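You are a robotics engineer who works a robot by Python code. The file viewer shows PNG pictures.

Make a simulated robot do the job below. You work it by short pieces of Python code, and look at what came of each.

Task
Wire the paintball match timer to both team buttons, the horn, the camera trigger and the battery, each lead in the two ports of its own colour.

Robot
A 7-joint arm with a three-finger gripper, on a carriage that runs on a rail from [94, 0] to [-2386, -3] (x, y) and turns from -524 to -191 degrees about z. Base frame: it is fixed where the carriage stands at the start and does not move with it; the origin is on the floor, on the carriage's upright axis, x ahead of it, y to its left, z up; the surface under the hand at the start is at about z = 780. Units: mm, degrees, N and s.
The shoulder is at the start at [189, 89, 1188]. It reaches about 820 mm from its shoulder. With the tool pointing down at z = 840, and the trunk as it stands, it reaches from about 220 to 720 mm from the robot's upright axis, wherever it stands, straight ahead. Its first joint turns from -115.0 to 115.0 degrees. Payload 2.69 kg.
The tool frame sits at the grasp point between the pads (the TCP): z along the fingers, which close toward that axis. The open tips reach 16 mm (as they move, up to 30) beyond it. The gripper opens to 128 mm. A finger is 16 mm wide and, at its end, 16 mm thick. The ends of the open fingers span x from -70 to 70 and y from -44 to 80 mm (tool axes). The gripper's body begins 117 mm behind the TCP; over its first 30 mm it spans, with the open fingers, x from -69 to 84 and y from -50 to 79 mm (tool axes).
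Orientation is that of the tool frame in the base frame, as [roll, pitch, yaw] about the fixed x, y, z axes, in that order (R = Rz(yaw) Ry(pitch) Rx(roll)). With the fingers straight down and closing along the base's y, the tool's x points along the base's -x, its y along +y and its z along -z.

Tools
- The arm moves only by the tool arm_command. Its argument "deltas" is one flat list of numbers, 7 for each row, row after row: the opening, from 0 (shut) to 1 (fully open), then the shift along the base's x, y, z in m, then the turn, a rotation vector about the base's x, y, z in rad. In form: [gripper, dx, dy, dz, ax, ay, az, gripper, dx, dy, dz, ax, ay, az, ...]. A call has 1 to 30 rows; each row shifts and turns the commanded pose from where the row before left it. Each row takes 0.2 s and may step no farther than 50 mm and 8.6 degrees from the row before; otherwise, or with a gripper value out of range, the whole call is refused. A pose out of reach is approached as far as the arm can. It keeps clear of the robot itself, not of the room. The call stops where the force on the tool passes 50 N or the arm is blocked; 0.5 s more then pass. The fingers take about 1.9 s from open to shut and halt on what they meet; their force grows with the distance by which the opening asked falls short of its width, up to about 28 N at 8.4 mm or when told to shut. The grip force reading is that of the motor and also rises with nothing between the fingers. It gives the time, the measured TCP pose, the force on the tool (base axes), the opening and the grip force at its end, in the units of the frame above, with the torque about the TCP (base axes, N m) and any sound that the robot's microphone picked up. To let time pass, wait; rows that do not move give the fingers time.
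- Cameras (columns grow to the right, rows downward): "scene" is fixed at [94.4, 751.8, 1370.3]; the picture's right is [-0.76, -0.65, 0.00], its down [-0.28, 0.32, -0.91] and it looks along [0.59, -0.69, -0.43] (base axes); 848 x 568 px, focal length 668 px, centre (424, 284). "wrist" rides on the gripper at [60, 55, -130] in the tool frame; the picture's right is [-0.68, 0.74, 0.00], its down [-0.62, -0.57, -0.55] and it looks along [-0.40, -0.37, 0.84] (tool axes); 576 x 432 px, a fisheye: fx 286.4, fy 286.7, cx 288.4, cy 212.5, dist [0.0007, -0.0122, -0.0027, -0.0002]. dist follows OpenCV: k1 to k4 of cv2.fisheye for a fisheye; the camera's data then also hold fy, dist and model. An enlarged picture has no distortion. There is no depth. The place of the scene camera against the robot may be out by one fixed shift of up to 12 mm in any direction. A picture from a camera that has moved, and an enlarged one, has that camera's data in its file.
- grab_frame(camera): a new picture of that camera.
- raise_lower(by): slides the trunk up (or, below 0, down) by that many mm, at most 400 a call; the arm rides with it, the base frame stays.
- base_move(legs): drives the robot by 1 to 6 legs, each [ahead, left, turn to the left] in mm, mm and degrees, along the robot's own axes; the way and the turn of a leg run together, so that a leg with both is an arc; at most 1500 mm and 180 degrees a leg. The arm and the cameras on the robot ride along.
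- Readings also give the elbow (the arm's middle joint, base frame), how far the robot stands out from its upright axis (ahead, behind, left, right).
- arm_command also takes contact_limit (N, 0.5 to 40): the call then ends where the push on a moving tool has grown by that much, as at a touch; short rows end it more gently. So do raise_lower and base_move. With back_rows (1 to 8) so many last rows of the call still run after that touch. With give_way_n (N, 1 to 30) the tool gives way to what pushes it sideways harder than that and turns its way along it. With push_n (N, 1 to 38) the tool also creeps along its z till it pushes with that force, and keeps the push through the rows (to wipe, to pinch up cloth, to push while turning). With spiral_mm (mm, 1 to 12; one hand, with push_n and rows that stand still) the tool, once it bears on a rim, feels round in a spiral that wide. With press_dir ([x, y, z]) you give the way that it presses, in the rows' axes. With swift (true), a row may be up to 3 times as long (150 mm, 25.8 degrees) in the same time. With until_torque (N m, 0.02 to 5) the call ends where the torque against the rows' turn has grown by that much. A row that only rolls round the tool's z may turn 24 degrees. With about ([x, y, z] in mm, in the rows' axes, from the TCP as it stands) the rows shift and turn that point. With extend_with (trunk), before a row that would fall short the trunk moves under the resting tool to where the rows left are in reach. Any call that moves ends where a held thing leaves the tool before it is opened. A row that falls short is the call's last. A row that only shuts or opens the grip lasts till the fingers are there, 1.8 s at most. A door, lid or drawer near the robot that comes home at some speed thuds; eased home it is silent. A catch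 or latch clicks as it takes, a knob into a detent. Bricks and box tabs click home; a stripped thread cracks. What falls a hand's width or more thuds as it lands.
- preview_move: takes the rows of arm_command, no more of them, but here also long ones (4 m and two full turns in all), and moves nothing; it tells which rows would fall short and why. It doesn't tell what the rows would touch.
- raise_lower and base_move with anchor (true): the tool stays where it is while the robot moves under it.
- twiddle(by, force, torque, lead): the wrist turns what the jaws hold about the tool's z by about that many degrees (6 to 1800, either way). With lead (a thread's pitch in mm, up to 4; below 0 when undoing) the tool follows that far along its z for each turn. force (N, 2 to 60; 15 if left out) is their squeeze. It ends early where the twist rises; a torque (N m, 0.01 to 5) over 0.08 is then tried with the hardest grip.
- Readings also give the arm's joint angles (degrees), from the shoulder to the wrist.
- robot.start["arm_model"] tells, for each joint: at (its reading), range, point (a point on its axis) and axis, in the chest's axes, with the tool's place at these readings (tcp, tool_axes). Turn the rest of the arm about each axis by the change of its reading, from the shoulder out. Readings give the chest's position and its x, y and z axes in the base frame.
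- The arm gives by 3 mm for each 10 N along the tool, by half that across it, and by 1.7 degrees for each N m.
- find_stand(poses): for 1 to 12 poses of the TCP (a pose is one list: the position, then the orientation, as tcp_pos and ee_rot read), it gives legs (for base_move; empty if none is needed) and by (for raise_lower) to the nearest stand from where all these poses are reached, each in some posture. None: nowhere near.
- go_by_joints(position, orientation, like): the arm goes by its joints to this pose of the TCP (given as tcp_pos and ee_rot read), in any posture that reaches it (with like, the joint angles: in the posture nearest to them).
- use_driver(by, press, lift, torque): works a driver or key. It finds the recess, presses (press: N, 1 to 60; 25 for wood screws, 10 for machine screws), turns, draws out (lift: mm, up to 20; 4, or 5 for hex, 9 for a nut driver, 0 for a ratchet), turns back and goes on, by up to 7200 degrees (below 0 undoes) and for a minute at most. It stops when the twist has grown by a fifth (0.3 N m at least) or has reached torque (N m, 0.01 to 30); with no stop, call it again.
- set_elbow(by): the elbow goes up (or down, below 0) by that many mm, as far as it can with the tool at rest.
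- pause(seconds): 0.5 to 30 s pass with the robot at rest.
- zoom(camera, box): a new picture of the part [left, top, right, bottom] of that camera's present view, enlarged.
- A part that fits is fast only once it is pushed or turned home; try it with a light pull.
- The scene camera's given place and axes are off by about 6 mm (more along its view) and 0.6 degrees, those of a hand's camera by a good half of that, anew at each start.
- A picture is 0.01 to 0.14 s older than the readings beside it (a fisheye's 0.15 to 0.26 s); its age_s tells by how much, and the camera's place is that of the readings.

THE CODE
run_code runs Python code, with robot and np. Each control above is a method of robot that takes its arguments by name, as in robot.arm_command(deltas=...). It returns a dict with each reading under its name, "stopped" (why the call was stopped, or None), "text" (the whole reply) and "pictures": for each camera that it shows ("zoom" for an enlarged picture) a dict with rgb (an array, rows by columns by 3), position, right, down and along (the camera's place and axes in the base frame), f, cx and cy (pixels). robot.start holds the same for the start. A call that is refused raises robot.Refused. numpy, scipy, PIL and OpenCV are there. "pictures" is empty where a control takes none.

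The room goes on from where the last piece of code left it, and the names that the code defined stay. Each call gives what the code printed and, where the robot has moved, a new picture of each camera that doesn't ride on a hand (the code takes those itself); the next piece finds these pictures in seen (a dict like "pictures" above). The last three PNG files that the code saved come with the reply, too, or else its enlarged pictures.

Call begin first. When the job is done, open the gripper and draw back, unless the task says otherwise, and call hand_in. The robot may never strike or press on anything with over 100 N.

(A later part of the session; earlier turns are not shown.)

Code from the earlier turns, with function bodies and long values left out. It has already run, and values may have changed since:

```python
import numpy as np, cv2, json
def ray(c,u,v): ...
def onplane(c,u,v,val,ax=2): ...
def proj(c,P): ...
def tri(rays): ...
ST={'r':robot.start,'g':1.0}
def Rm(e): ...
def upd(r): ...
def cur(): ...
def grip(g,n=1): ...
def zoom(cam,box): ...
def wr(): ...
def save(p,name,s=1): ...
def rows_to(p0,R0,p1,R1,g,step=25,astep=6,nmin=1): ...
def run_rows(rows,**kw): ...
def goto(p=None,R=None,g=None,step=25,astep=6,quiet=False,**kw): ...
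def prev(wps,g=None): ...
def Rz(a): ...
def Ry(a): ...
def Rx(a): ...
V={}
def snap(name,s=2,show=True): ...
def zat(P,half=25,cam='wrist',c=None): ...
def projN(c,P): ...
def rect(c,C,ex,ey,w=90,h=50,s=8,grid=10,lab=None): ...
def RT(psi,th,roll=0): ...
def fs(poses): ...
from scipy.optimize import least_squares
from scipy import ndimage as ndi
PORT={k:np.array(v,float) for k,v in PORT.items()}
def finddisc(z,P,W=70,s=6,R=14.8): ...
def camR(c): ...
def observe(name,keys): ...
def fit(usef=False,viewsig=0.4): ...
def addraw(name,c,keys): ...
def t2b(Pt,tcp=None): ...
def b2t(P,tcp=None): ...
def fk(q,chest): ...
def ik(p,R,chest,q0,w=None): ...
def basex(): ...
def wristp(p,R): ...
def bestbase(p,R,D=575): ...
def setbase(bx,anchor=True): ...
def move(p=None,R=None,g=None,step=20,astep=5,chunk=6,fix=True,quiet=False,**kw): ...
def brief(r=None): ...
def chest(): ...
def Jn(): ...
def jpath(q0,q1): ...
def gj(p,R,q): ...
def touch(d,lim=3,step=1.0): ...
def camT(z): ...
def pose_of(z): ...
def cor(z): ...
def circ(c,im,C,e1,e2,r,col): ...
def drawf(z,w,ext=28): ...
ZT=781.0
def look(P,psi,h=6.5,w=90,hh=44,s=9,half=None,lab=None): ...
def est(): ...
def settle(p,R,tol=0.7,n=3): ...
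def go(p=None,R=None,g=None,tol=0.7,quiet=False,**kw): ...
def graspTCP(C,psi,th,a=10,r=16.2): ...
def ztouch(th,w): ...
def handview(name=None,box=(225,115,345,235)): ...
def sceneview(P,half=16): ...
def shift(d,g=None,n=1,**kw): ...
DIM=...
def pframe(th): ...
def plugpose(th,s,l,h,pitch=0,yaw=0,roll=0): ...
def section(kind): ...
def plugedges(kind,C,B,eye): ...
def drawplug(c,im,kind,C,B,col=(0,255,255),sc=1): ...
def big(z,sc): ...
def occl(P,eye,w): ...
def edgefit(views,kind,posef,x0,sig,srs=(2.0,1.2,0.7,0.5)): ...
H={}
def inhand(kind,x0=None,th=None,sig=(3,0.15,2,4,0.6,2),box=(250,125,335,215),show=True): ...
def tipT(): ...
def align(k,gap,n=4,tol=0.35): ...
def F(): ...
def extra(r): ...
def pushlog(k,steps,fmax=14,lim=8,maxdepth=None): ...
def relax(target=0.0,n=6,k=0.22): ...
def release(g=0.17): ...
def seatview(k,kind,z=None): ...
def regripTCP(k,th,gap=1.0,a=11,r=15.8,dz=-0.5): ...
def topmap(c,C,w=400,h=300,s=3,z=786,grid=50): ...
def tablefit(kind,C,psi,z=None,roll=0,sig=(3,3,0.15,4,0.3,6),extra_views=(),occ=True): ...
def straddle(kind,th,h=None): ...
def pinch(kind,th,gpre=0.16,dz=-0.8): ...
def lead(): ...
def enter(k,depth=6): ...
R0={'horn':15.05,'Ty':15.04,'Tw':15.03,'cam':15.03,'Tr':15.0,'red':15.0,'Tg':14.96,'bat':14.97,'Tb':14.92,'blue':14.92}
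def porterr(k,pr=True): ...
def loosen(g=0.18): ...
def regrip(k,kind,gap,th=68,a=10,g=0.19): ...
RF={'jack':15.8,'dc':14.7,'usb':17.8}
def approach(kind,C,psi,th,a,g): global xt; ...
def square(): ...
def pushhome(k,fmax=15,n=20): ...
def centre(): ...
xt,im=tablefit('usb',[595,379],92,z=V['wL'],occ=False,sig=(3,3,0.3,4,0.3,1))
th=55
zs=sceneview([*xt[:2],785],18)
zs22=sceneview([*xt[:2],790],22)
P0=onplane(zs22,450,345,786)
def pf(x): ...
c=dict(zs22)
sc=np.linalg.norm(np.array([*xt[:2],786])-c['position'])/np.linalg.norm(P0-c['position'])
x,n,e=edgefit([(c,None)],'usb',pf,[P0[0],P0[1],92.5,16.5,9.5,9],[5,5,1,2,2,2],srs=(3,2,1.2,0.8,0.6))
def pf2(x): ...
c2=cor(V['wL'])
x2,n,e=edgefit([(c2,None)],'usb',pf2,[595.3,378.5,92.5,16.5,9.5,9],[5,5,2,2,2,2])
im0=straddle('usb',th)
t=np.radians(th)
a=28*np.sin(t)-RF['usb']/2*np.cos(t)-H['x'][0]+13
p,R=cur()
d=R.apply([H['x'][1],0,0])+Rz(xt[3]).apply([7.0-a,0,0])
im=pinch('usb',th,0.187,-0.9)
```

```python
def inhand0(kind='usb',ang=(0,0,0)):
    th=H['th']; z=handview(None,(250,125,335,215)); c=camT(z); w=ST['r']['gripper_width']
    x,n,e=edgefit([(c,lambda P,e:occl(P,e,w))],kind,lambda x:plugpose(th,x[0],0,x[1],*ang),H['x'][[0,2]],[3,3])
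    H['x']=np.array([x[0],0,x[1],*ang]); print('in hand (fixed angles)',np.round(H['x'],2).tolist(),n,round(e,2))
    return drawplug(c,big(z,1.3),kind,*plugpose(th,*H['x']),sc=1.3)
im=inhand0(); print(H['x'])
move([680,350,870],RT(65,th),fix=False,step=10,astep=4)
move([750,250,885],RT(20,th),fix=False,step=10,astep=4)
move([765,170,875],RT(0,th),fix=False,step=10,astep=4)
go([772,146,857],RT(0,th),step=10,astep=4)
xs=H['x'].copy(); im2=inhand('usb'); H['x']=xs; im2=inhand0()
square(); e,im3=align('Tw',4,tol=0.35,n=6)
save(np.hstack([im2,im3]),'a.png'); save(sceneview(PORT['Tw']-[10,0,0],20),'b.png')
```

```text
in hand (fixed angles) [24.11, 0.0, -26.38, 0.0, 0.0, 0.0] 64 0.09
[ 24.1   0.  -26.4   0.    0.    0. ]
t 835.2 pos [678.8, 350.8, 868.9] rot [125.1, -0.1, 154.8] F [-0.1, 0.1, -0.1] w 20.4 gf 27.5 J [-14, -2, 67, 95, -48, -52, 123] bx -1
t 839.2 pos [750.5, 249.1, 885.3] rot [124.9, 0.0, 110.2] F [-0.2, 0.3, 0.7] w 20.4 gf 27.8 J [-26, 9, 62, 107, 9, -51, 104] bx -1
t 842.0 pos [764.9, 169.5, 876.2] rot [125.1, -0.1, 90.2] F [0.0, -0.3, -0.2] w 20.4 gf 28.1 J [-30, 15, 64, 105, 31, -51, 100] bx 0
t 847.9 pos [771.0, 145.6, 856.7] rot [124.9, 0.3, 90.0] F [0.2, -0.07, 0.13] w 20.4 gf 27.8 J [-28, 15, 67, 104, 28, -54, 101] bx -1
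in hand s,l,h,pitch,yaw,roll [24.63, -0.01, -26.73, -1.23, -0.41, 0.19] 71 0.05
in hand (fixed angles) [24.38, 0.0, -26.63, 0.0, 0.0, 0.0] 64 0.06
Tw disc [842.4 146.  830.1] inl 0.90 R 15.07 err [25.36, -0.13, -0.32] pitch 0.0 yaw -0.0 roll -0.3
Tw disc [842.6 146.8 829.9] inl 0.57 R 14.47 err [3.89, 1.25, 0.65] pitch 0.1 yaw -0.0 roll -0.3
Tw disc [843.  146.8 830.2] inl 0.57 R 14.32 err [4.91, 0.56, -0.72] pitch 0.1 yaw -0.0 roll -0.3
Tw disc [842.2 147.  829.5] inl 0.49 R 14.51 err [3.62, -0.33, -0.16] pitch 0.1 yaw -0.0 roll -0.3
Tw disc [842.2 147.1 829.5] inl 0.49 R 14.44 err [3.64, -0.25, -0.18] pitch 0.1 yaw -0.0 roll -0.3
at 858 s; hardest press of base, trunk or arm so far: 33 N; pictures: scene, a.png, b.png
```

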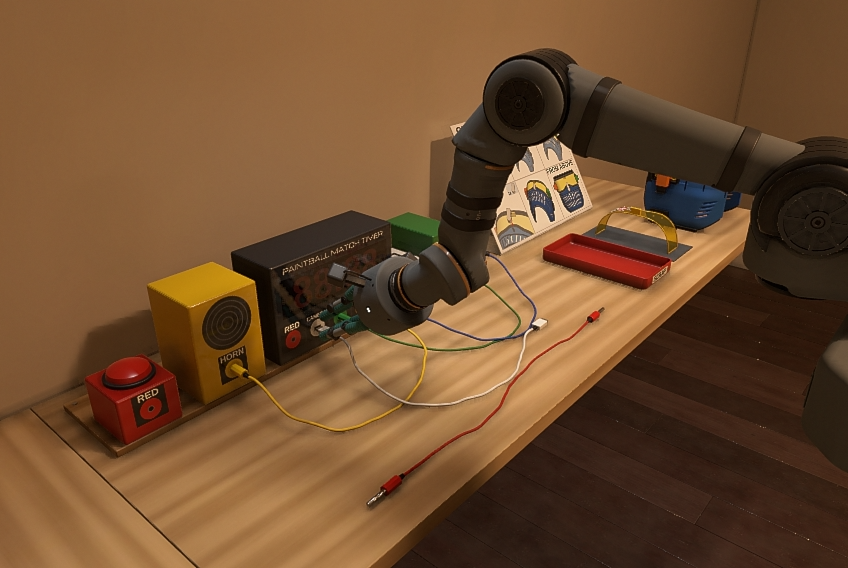

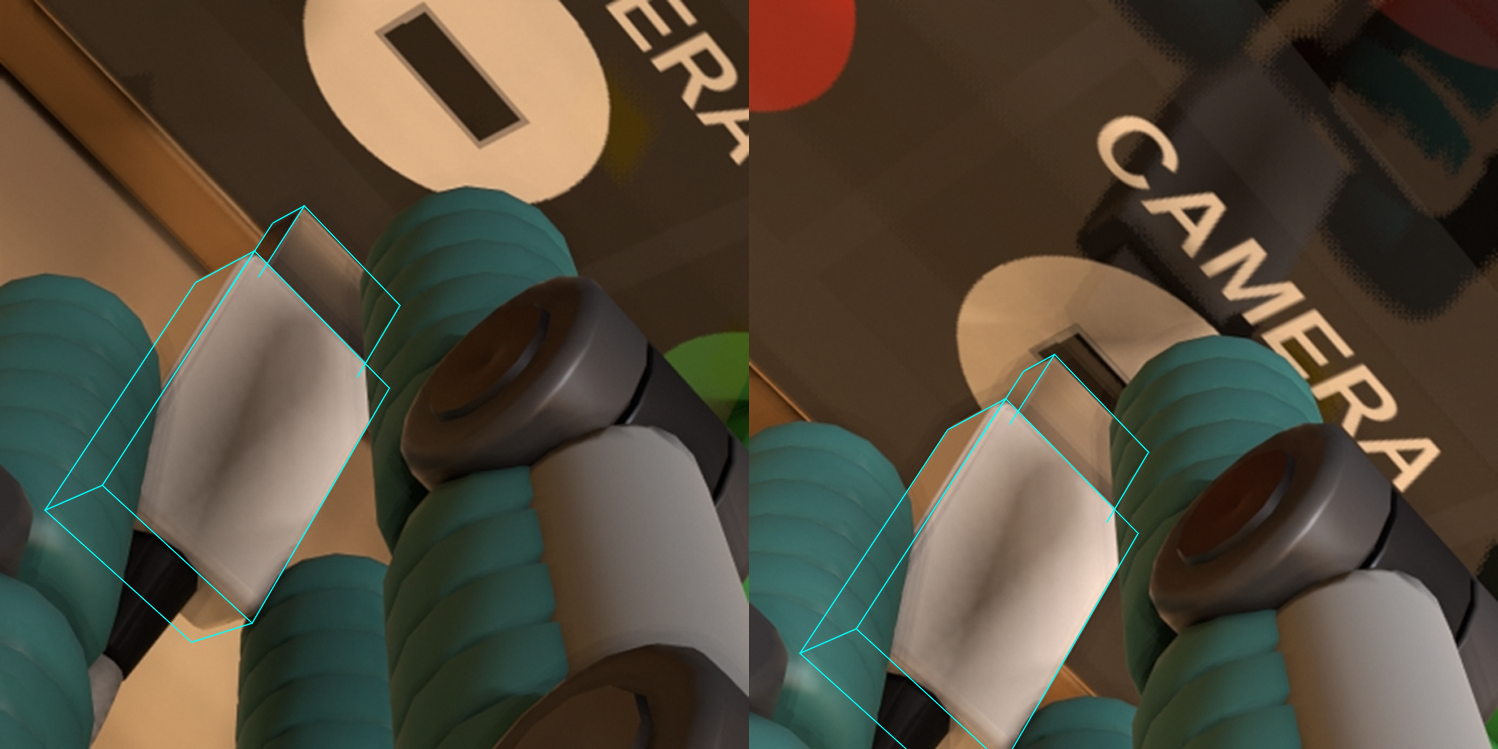

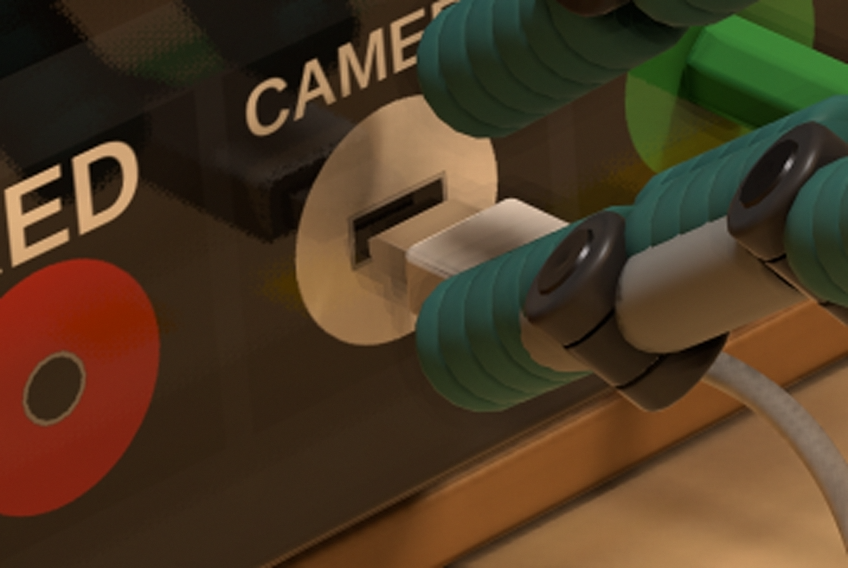

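```python
def finddisc2(z,P,R,W=50,s=8):
    zc=cor(z); pose=pose_of(z); w=ST['r']['gripper_width']; im=rect(zc,P,[0,-1,0],[0,0,-1],W,W,s,grid=0)
    f=ndi.gaussian_filter(im.astype(np.float32).max(2),1); c=np.zeros(2); an=np.linspace(0,2*np.pi,180,endpoint=False); D=np.c_[np.cos(an),np.sin(an)]
    P3=P+np.c_[0*an,-D[:,0]*R,-D[:,1]*R]; Pt=b2t(P3,pose); eye=camT(z)['position']; ok=~occl(Pt,eye,w+1)
    C,B=plugpose(H['th'],*H['x']); t=np.linspace(0.6,1,80)[:,None,None]; X=(eye+(Pt-eye)[None]*t-C)@B; d=DIM[H['kind']]
    ok&=~((np.abs(X[...,1])<d['W']/2+1.5)&(np.abs(X[...,2])<d.get('H',d['W'])/2+1.5)&(X[...,0]>-14)&(X[...,0]<14+d['pin'])).any(0)
    ok=ndi.binary_erosion(np.r_[ok,ok,ok],iterations=4)[180:360]
    for sr in (2.5,1.0):
        rs=np.arange(R-sr,R+sr,0.03); X=W*s/2+(c[0]+D[:,0,None]*rs)*s; Y=W*s/2+(c[1]+D[:,1,None]*rs)*s
        g=-np.gradient(ndi.gaussian_filter1d(ndi.map_coordinates(f,[Y,X],order=1),4,axis=1),axis=1); re=rs[g.argmax(1)]
        pts=(c+D*re[:,None])[ok]; o=least_squares(lambda q:np.linalg.norm(pts-q,axis=1)-R,c,loss='cauchy',f_scale=0.1); c=o.x
    return P+np.array([0,-c[0],-c[1]]),ok.mean(),np.mean(np.abs(o.fun)<0.2)
def porterr(k,pr=True):
    c=wr(); c['tcp']=cur(); P=PORT[k]; z=zat(P,34,c=cor(c)); zc=cor(z)
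    try: Q,vis,inl=finddisc2(z,P,R0[k])
    except Exception as ex: Q,vis,inl=P.copy(),0,0
    p,Rt=pose_of(z); t,B=tipT(); tip=p+Rt.apply(t); Bb=Rt.as_matrix()@B; ax=Bb[:,0]; Qp=Q.copy()
    if vis<0.2 or inl<0.6 or np.linalg.norm(Q-P)>4: Q=P.copy(); inl=0
    else:
        o=zc['position']; d=(Q-o)/np.linalg.norm(Q-o); Q=o+d*((P-o)@d)
    e=Q-tip
    if pr: print(k,'disc',Q,'vis %.2f inl %.2f'%(vis,inl),'err',np.round(e,2).tolist(),'pitch %.1f yaw %.1f roll %.1f'%(np.degrees(np.arcsin(ax[2])),np.degrees(np.arctan2(ax[1],ax[0])),np.degrees(np.arcsin(Bb[2,1]))))
    im=drawplug(camT(z),big(z,1.3),H['kind'],*plugpose(H['th'],*H['x']),sc=1.3)
    if H['kind']=='usb':
        S=tip+ax*e[0]+(np.array([[1,1],[-1,1],[-1,-1],[1,-1]])*[6,2.25])@Bb[:,1:].T; u,v=projN(zc,S)
        cv2.polylines(im,[np.int32(np.c_[u,v]*1.3*16)],True,(255,0,255),1,cv2.LINE_AA,4)
    return e,im
e,im0=porterr('Tw')
e,im=align('Tw',3,tol=0.35,n=5)
save(np.hstack([im0,im]),'a.png'); save(sceneview(PORT['Tw']-[5,0,0],14),'b.png')
```

```text
Tw disc [842.  146.3 829.5] vis 0.32 inl 1.00 err [3.41, -1.02, -0.08] pitch 0.1 yaw -0.0 roll -0.3
Tw disc [842.  146.3 829.5] vis 0.32 inl 1.00 err [3.41, -1.01, -0.08] pitch 0.1 yaw -0.0 roll -0.3
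Tw disc [842.7 145.9 830.3] vis 0.37 inl 1.00 err [3.07, 0.59, -0.01] pitch 0.1 yaw -0.1 roll -0.3
Tw disc [842.5 146.8 829.8] vis 0.32 inl 1.00 err [2.42, -0.07, -0.06] pitch 0.0 yaw -0.0 roll -0.3
at 864 s; hardest press of base, trunk or arm so far: 33 N; pictures: scene, a.png, b.png
```

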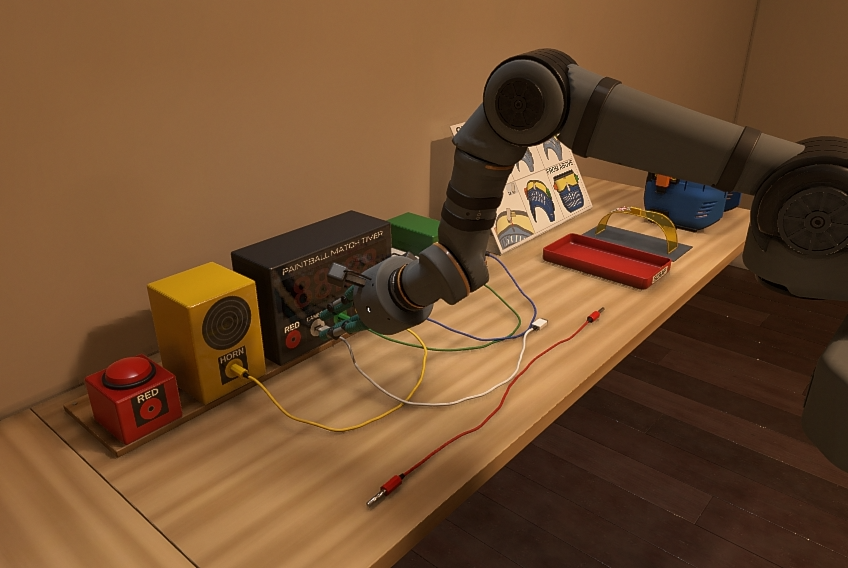

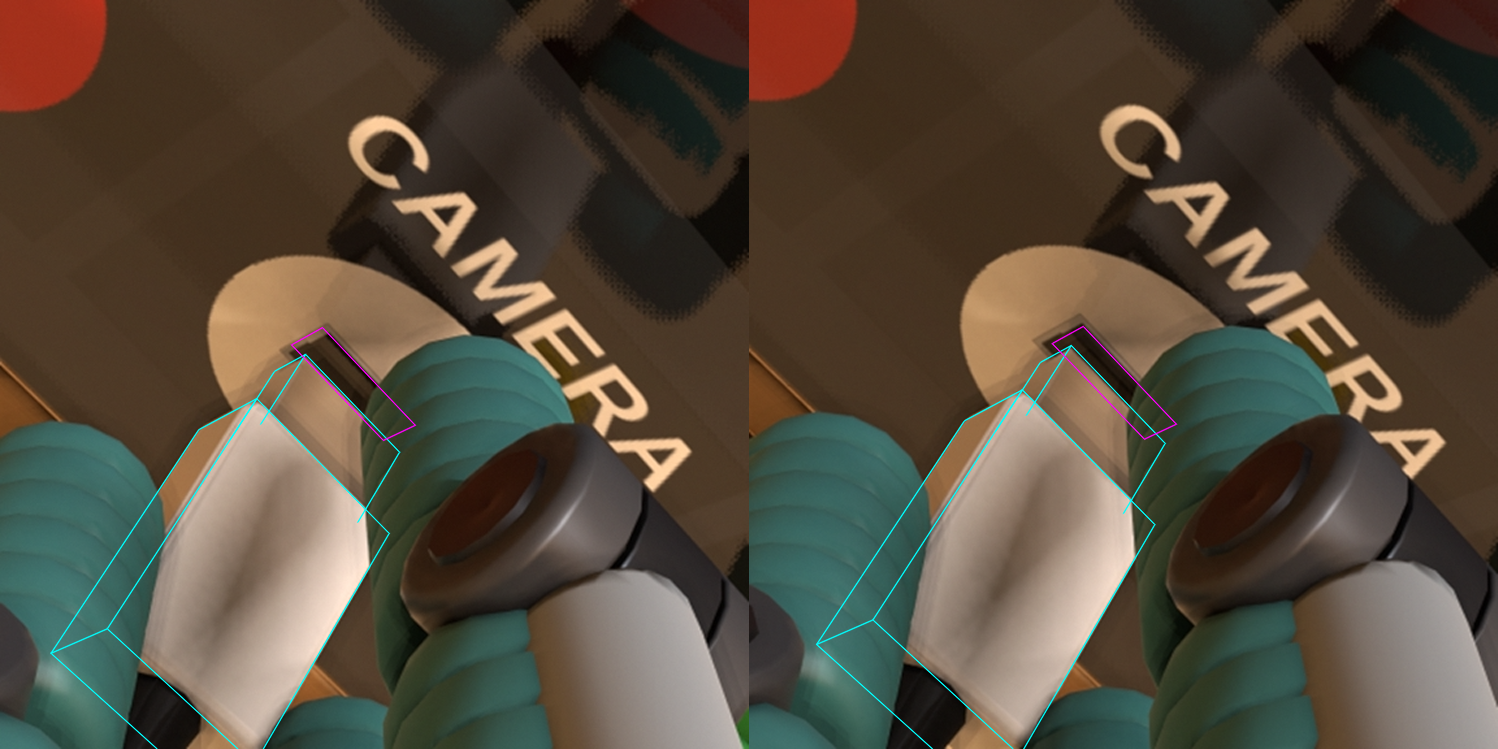

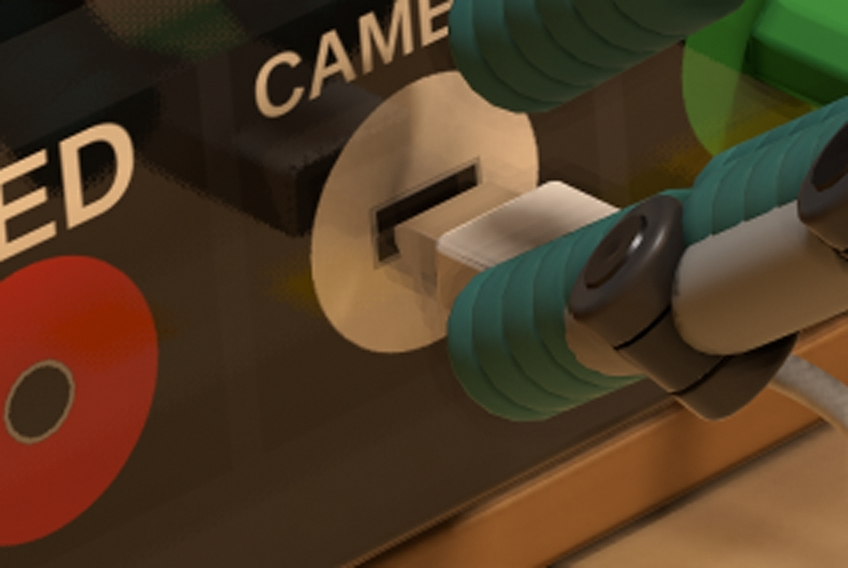

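```python
e,im,f=enter('Tw',3.5)
s1=sceneview(PORT['Tw']-[5,0,0],14)
e,im2=pushlog('Tw',[1.5,1.5],fmax=7)
save(np.hstack([im,im2]),'a.png'); save(np.hstack([s1['rgb'],sceneview(PORT['Tw']-[5,0,0],14)['rgb']]),'b.png')
```

```text
enter: depth 1.2 dyz [-0.5  0.1] F [-0.2 -0.3 -0.2] ["stopped in row 10: the force on the tool changed by as much as was asked; the commanded pose now lies on the row's line, as far along as the tool got"]
depth 1.2 dyz [-0.5  0.3] F [-2.6 -0.5  1.8] T [-0.03, 0.0, -0.04] []
depth 2.5 dyz [-0.3  0.9] F [-6.3 -1.4  2.6] T [-0.01, 0.01, -0.03] []
at 876 s; hardest press of base, trunk or arm so far: 33 N; pictures: scene, a.png, b.png
```

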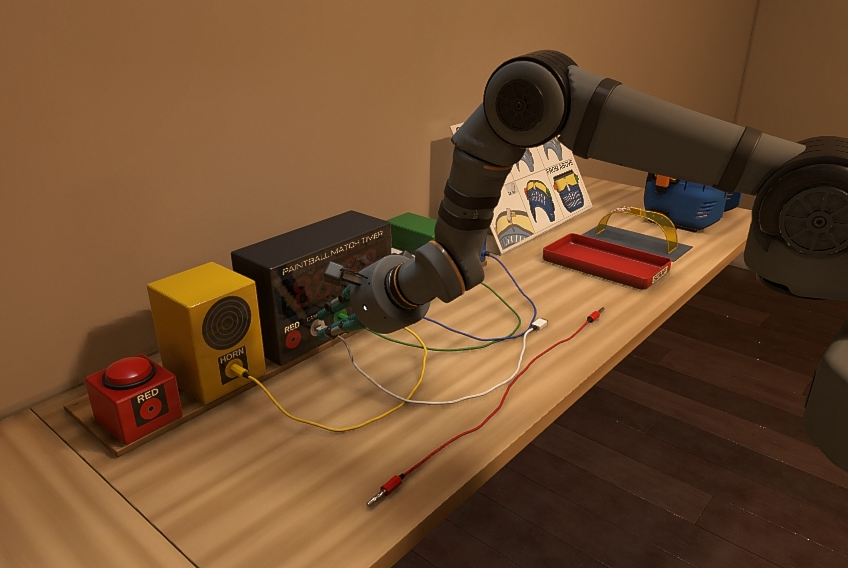

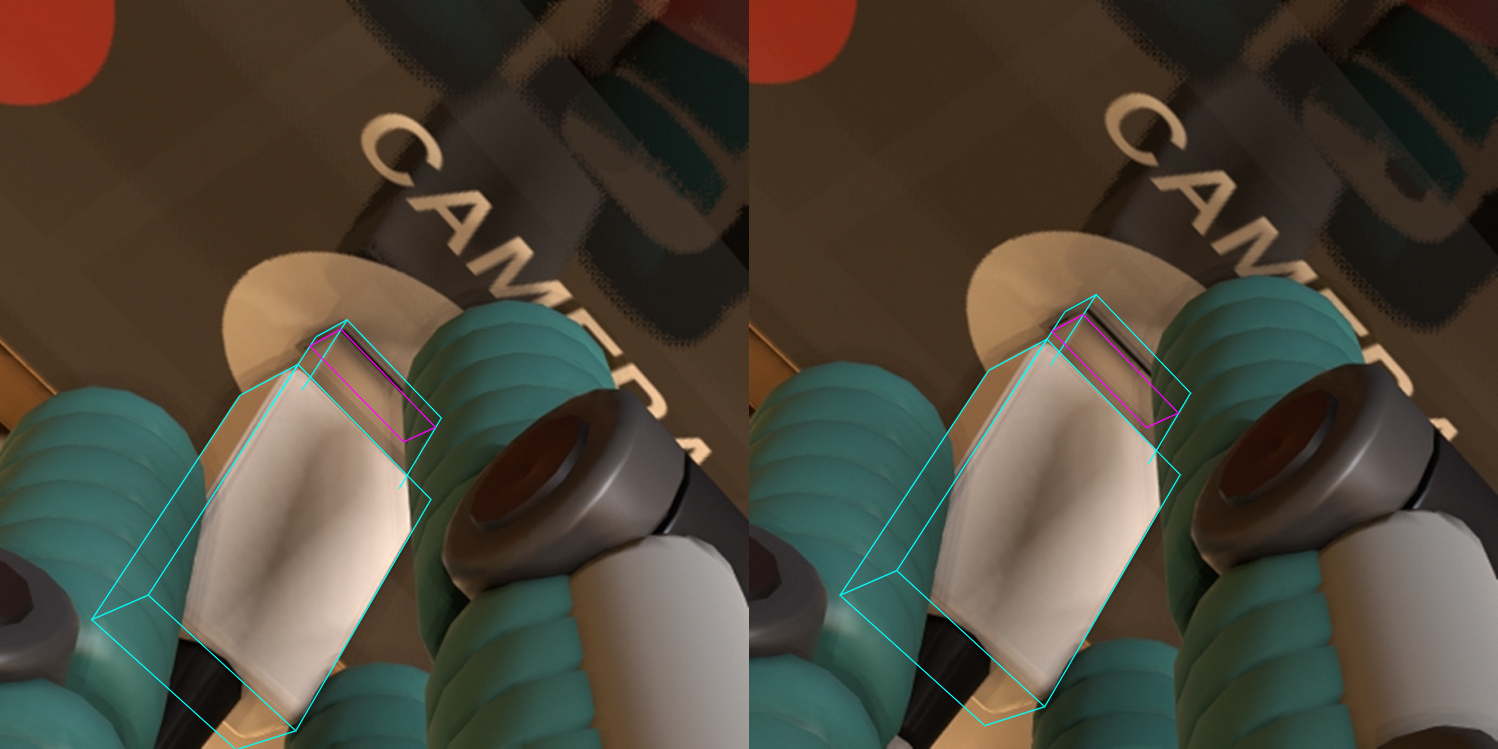

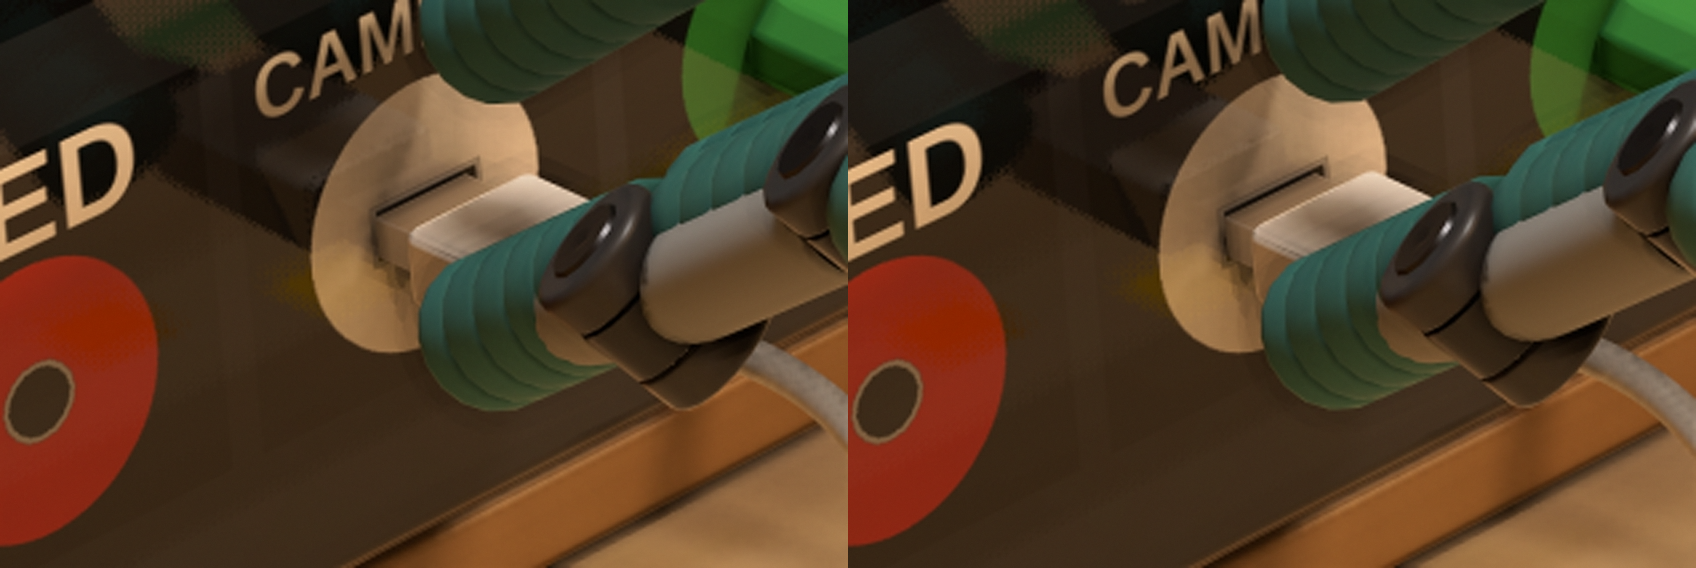

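```python
shift([0,-0.2,0.4])
e,im,sn=pushhome('Tw',14)
xs=H['x'].copy(); im2=inhand('usb'); print('lead',lead())
save(np.hstack([im,im2]),'a.png'); save(sceneview(PORT['Tw']-[5,0,0],14),'b.png')
```

```text
depth 3.1 dyz [-0.4  0.1] F [-9.4 -1.4  3. ] []
depth 7.6 dyz [-0.1  1.1] F [-9.1 -1.3  1.4] ['heard: snap']
depth 7.5 dyz [-0.1  1.1] F [-8.9 -1.1  1.5] []
depth 8.0 dyz [-0.  1.] F [-10.3  -1.5   1. ] []
depth 8.1 dyz [-0.1  0.9] F [-14.2  -1.6   1.6] []
in hand s,l,h,pitch,yaw,roll [24.8, 0.0, -26.64, -2.15, 0.0, -2.43] 58 0.13
lead 0.16697492227834942
at 892 s; hardest press of base, trunk or arm so far: 33 N; pictures: scene, a.png, b.png
```

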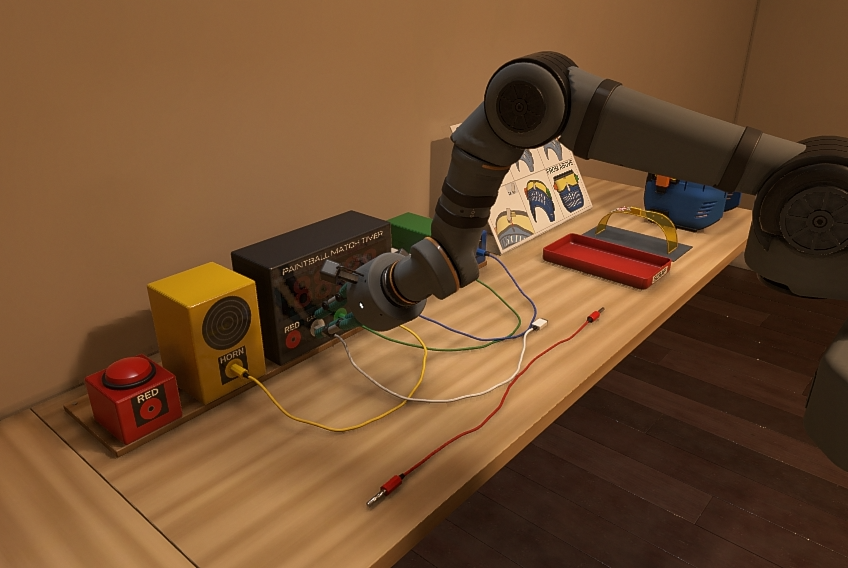

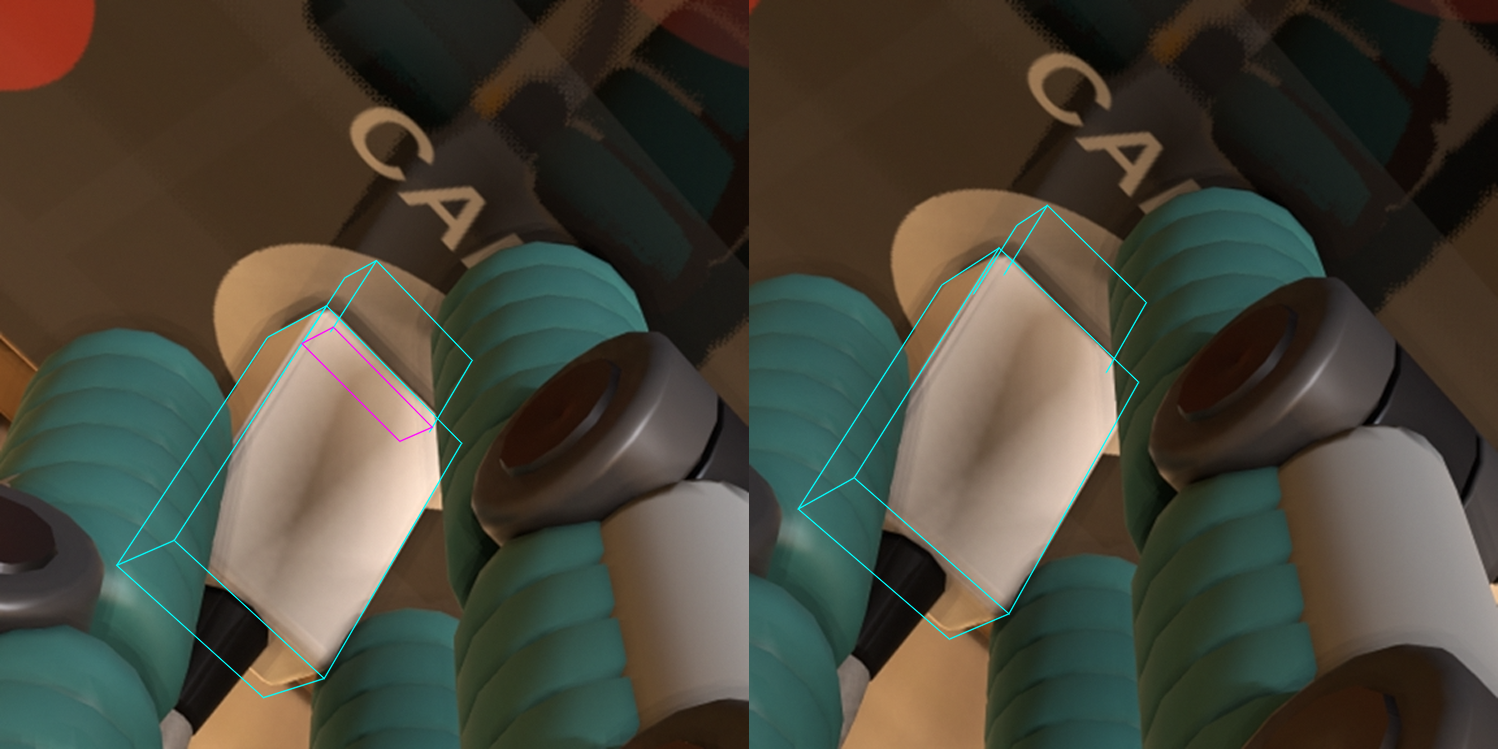

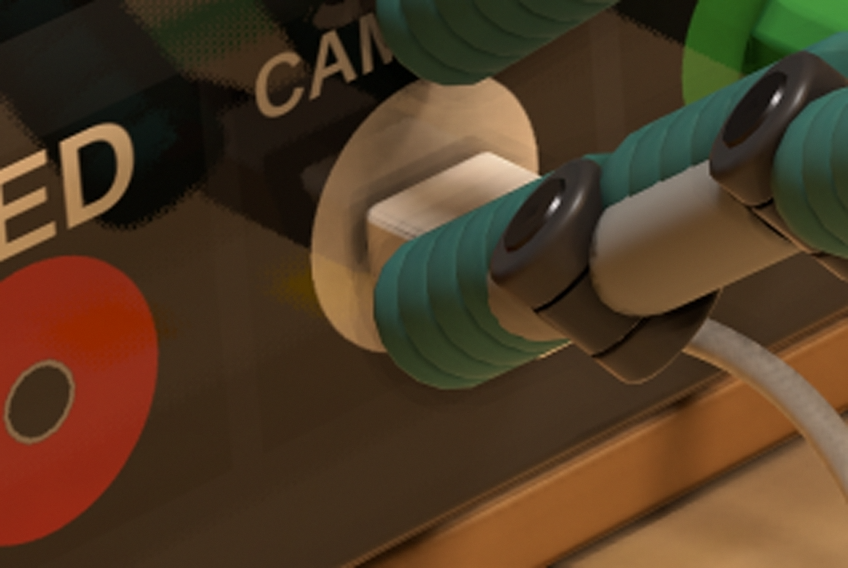

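```python
print(relax(0)); loosen(0.2)
def regrip(k,kind,gap,th=66,a=10,g=0.22):
    r=RF[kind]; G=regripTCP(k,th,gap,a,r,dz=-0.3); ST['g']=g
    go(G+[-12,0,3],RT(0,th),step=4,astep=3,quiet=True,tol=1.0)
    go(G,RT(0,th),step=3,quiet=True)
    t=np.radians(th); return [28*np.sin(t)-r/2*np.cos(t)+13-a,0,-28*np.cos(t)-r/2*np.sin(t)+0.3,0,0,0],th
x0,th=regrip('Tw','usb',0.6); s0=sceneview(PORT['Tw']-[5,0,0],14)
grip(0,2); print(F(),ST['r']['gripper_width']); H.update(x=np.array(x0),th=th); im=inhand0(); print('lead',lead())
e,_=porterr('Tw')
e,im2=pushlog('Tw',[1.5,1.5,1.5,1.2,1.2,1.2,1],fmax=14)
s1=sceneview(PORT['Tw']-[5,0,0],14)
print(relax(0)); release(0.2)
save(np.hstack([s0['rgb'],s1['rgb']]),'b.png'); save(seatview('Tw','usb'),'c.png')
```

```text
[-2.   1.  -2.3]
opened 25.2 [-0.88, 0.13, -0.38]
[-0.2 -1.3 -0.8] 20.4
in hand (fixed angles) [25.45, 0.0, -20.82, 0.0, 0.0, 0.0] 69 0.12
lead -2.218409465694563
Tw disc [842.8 146.3 830.2] vis 0.21 inl 1.00 err [-9.16, 0.37, 1.15] pitch 0.0 yaw 0.0 roll 0.1
depth 9.1 dyz [0.3 1.1] F [-3.1 -1.   0.1] T [-0.02, 0.05, -0.02] []
depth 9.0 dyz [0.4 1.1] F [-4.5 -1.4  0.3] T [-0.05, 0.1, -0.05] []
depth 9.0 dyz [0.4 1.1] F [-7.3 -1.7  0.5] T [-0.03, 0.1, -0.05] []
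depth 9.3 dyz [0.2 1.1] F [-11.5  -1.5   2.4] T [-0.06, 0.14, -0.09] []
depth 9.1 dyz [-0.   0.9] F [-13.3  -1.4   2.2] T [0.0, 0.16, -0.13] []
depth 9.2 dyz [-0.1  1. ] F [-15.3  -2.    2.4] T [-0.03, 0.16, -0.12] []
[-2.   1.2 -0.9]
opened 25.4 [0.24, -0.01, 0.11]
[ 0.5 -0.3 -0.1]
Tw disc inl 0.79 gap,pitch,yaw,roll [0.76, 0.02, 1.77, -1.65] 86 0.09
at 937 s; hardest press of base, trunk or arm so far: 33 N; pictures: scene, b.png, c.png
```

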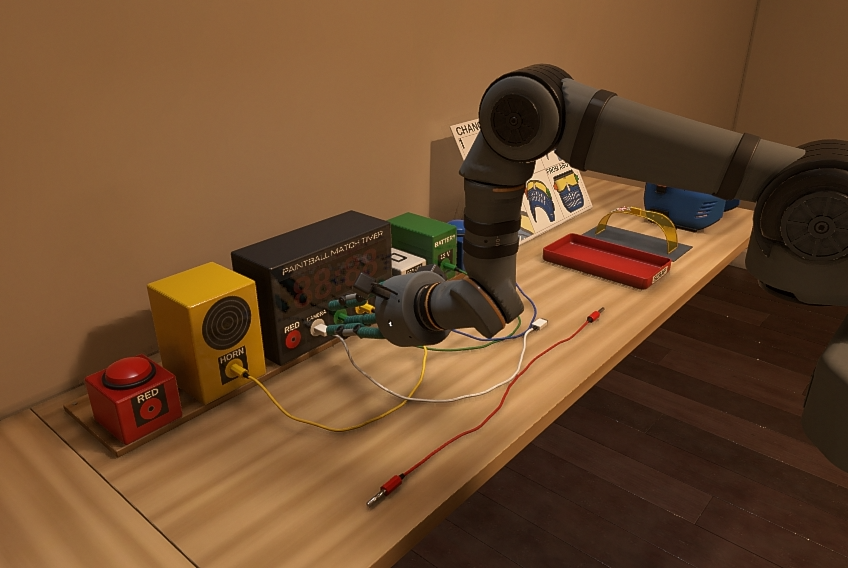

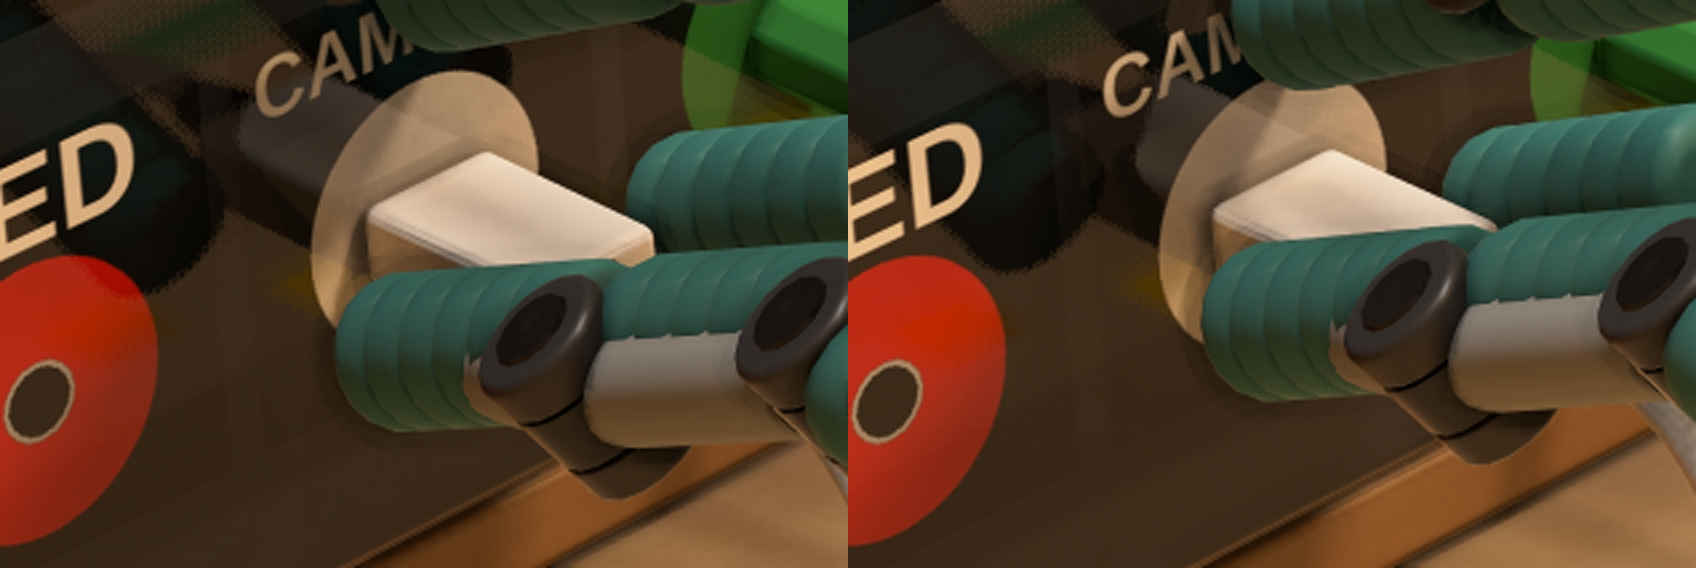

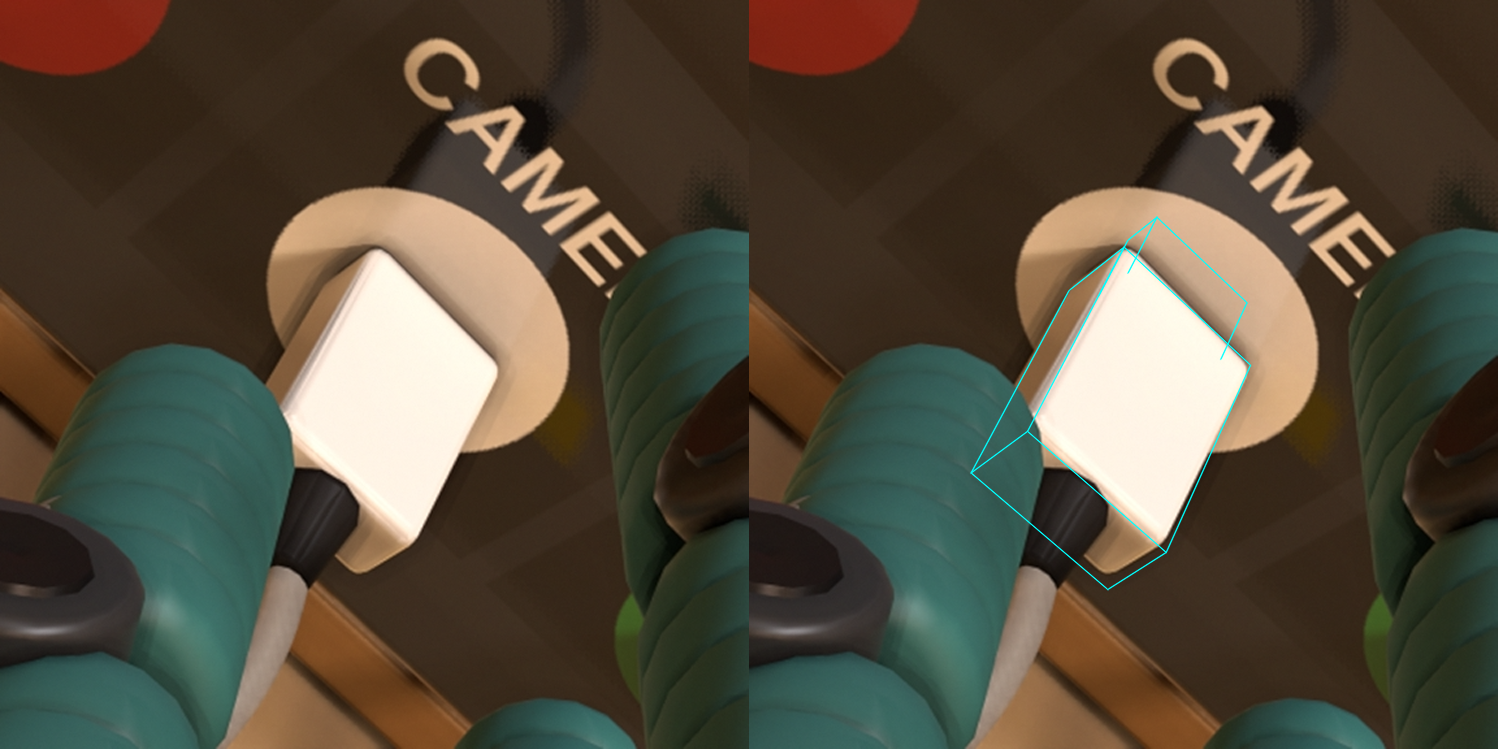

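```python
move([745,146,910],RT(0,58),fix=False)
setbase(-40,anchor=False)
move([670,-60,900],RT(-35,55),fix=False)
move([617,-165,870],RT(-88,55),g=0.6,fix=False); F()
c=snap('w3',show=False); z=zat([617,-170,786],120,c=cor(c))
save(rect(cor(z),[617,-170,784],[0,-1,0],[-1,0,0],200,140,6,20),'b.png')
save(zoom('scene',[440,270,640,404]),'a.png')
```

```text
t 938.4 pos [744.8, 145.3, 910.9] rot [122.0, 0.0, 89.9] F [1.6, 0.4, 0.9] w 27.9 gf 0.0 J [-30, 18, 57, 117, 30, -62, 105] bx 1
t 942.9 pos [667.7, -58.1, 899.4] rot [125.0, -0.2, 55.0] F [0.3, 0.2, 0.0] w 27.9 gf 0.0 J [-28, 27, 57, 117, 54, -59, 102] bx -40
t 946.0 pos [619.9, -166.1, 870.9] rot [125.0, 0.2, 1.8] F [0.3, 0.0, 0.8] w 76.8 gf 0.1 J [-23, 22, 75, 71, 131, -72, 69] bx -40
at 947 s; hardest press of base, trunk or arm so far: 33 N; pictures: scene, b.png, a.png
```

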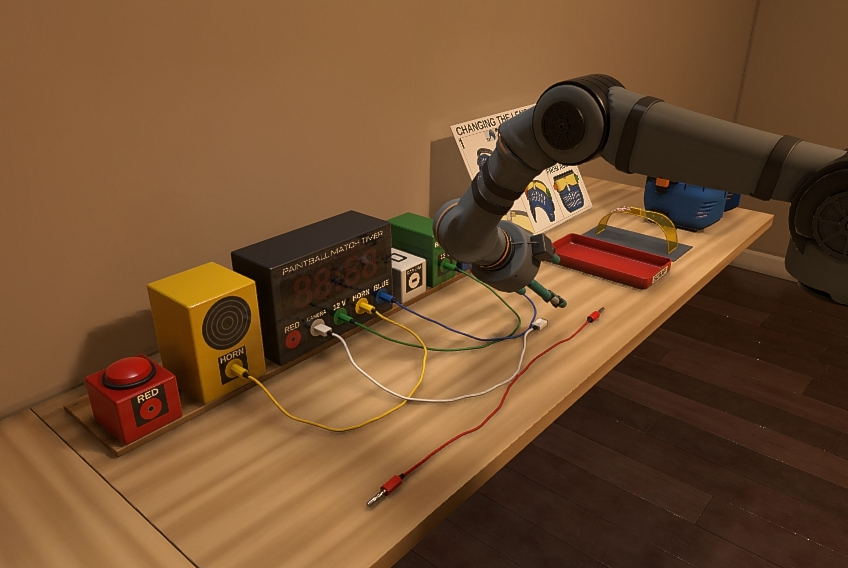

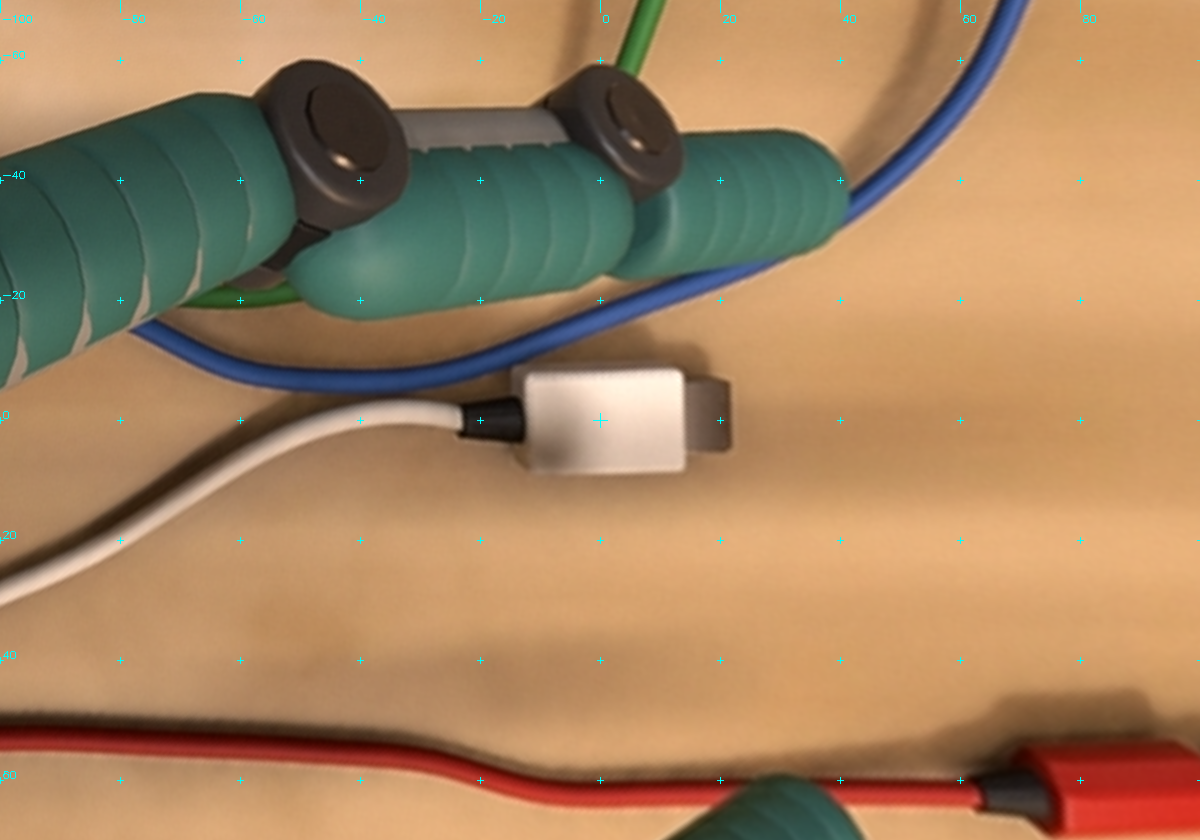

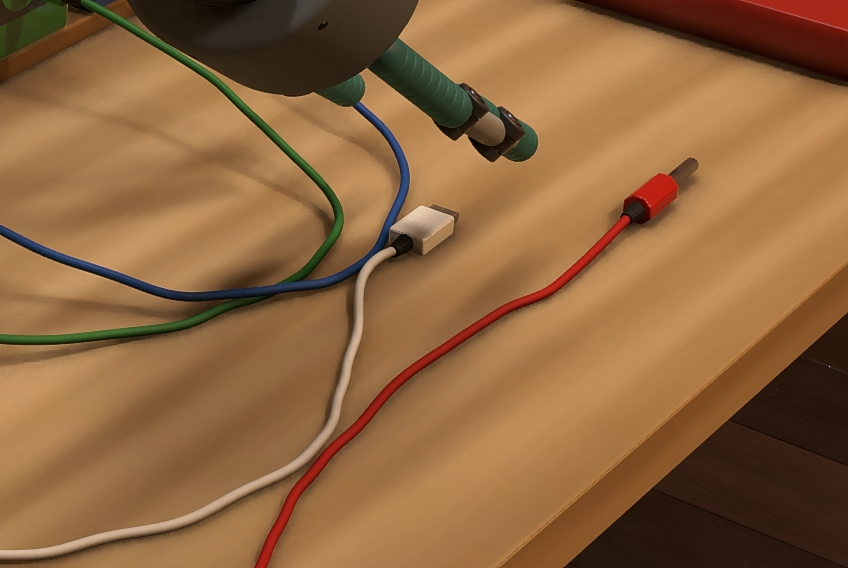

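```python
xt,im=tablefit('usb',[617,-169.5],-89.5,sig=(3,3,0.1,4,0.1,0.3)); save(im,'a.png')
for th_ in (15,20):
  for bx,cz in [(-40,1160),(30,1160),(80,1160),(60,1260),(90,1300)]:
    G=graspTCP(xt[:2],xt[3],th_,12,18.1)+[0,0,ztouch(th_,28)+4]
    q,e=ik(G,RT(xt[3],th_),np.array([bx,0,cz]),np.array([-10,10,70,90,120,-30,70.])); print(th_,bx,cz,q.round(0),round(e,2))
```

```text
on table x,y,h,psi,pitch,roll [617.7, -168.4, 4.2, -88.7, -0.0, -0.0] 115 0.09
15 -40 1160 [  5.   5.  65.  79. 164. -42.  21.] 3.28
15 30 1160 [ -2.  18.  57. 100. 148. -27.  26.] 0.0
15 80 1160 [ -2.  20.  53. 115. 123. -19.  46.] 0.0
15 60 1260 [ -1.  18.  73.  99. 109. -17.  61.] 0.0
15 90 1300 [ -1.  18.  79. 101.  76. -17.  94.] 0.0
20 -40 1160 [ -3.  13.  66.  77. 158. -44.  27.] 0.0
20 30 1160 [ -4.  16.  57. 101. 136. -29.  42.] 0.0
20 80 1160 [ -4.  18.  53. 116. 110. -23.  64.] 0.0
20 60 1260 [ -3.  16.  74. 100. 100. -22.  75.] 0.0
20 90 1300 [ -3.  17.  80. 101.  77. -24. 100.] 0.0
at 947 s; hardest press of base, trunk or arm so far: 33 N; pictures: a.png
```

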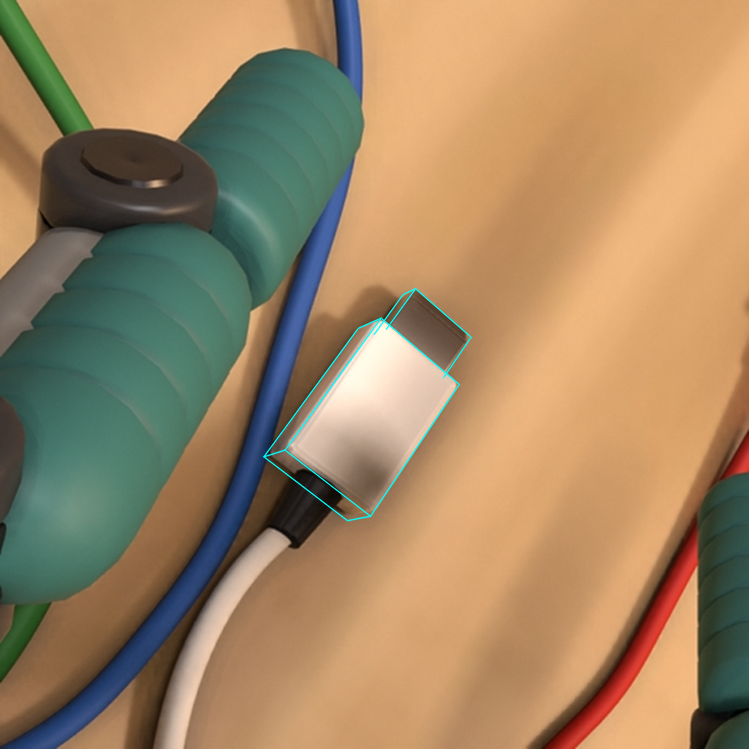

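```python
grip(0.22,2)
upd(robot.raise_lower(by=70)); setbase(50,anchor=False); brief()
th=20; G=graspTCP(xt[:2],xt[3],th,14,18.1); zt=ztouch(th,28)
move(G+[0,0,zt+45],RT(xt[3],35),fix=False)
go(G+[0,0,zt+22],RT(xt[3],th),astep=3)
xt,im=tablefit('usb',xt[:2],xt[3],sig=(3,3,0.1,2,0.1,0.3)); G=graspTCP(xt[:2],xt[3],th,14,18.1)
move(G+[0,0,zt+6],RT(xt[3],th),fix=False,step=2,chunk=30,contact_limit=4,quiet=True); settle(G+[0,0,zt+6],RT(xt[3],th)); brief(); print(zt)
im2=straddle('usb',th)
save(np.hstack([im,im2]),'a.png'); save(sceneview([*xt[:2],790],20),'b.png')
```

```text
t 950.6 pos [710.5, -164.4, 939.2] rot [125.0, 0.1, 2.0] F [0.1, -0.5, -0.6] w 27.3 gf 0.1 J [-23, 22, 75, 71, 130, -72, 70] bx 53
t 952.8 pos [618.4, -167.3, 858.2] rot [144.9, 0.3, 1.6] F [-0.4, -0.1, -0.6] w 27.3 gf 0.0 J [-23, 34, 68, 99, 106, -40, 78] bx 51
t 958.6 pos [617.5, -170.5, 835.1] rot [159.9, -0.2, 1.5] F [-0.48, 0.08, -0.12] w 27.3 gf 0.2 J [-12, 28, 66, 101, 113, -23, 58] bx 52
on table x,y,h,psi,pitch,roll [617.4, -169.6, 4.2, -88.7, -0.0, 0.0] 78 0.12
t 964.1 pos [616.0, -168.5, 820.9] rot [159.8, -0.2, 1.4] F [-0.31, -0.18, -0.16] w 27.3 gf 0.0 J [-12, 29, 69, 99, 110, -23, 61] bx 52
813.2097761051931
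in hand s,l,h,pitch,yaw,roll [0.44, 0.89, -34.74, -0.04, -0.16, 0.85] 78 0.07
at 964 s; hardest press of base, trunk or arm so far: 33 N; pictures: scene, a.png, b.png
```

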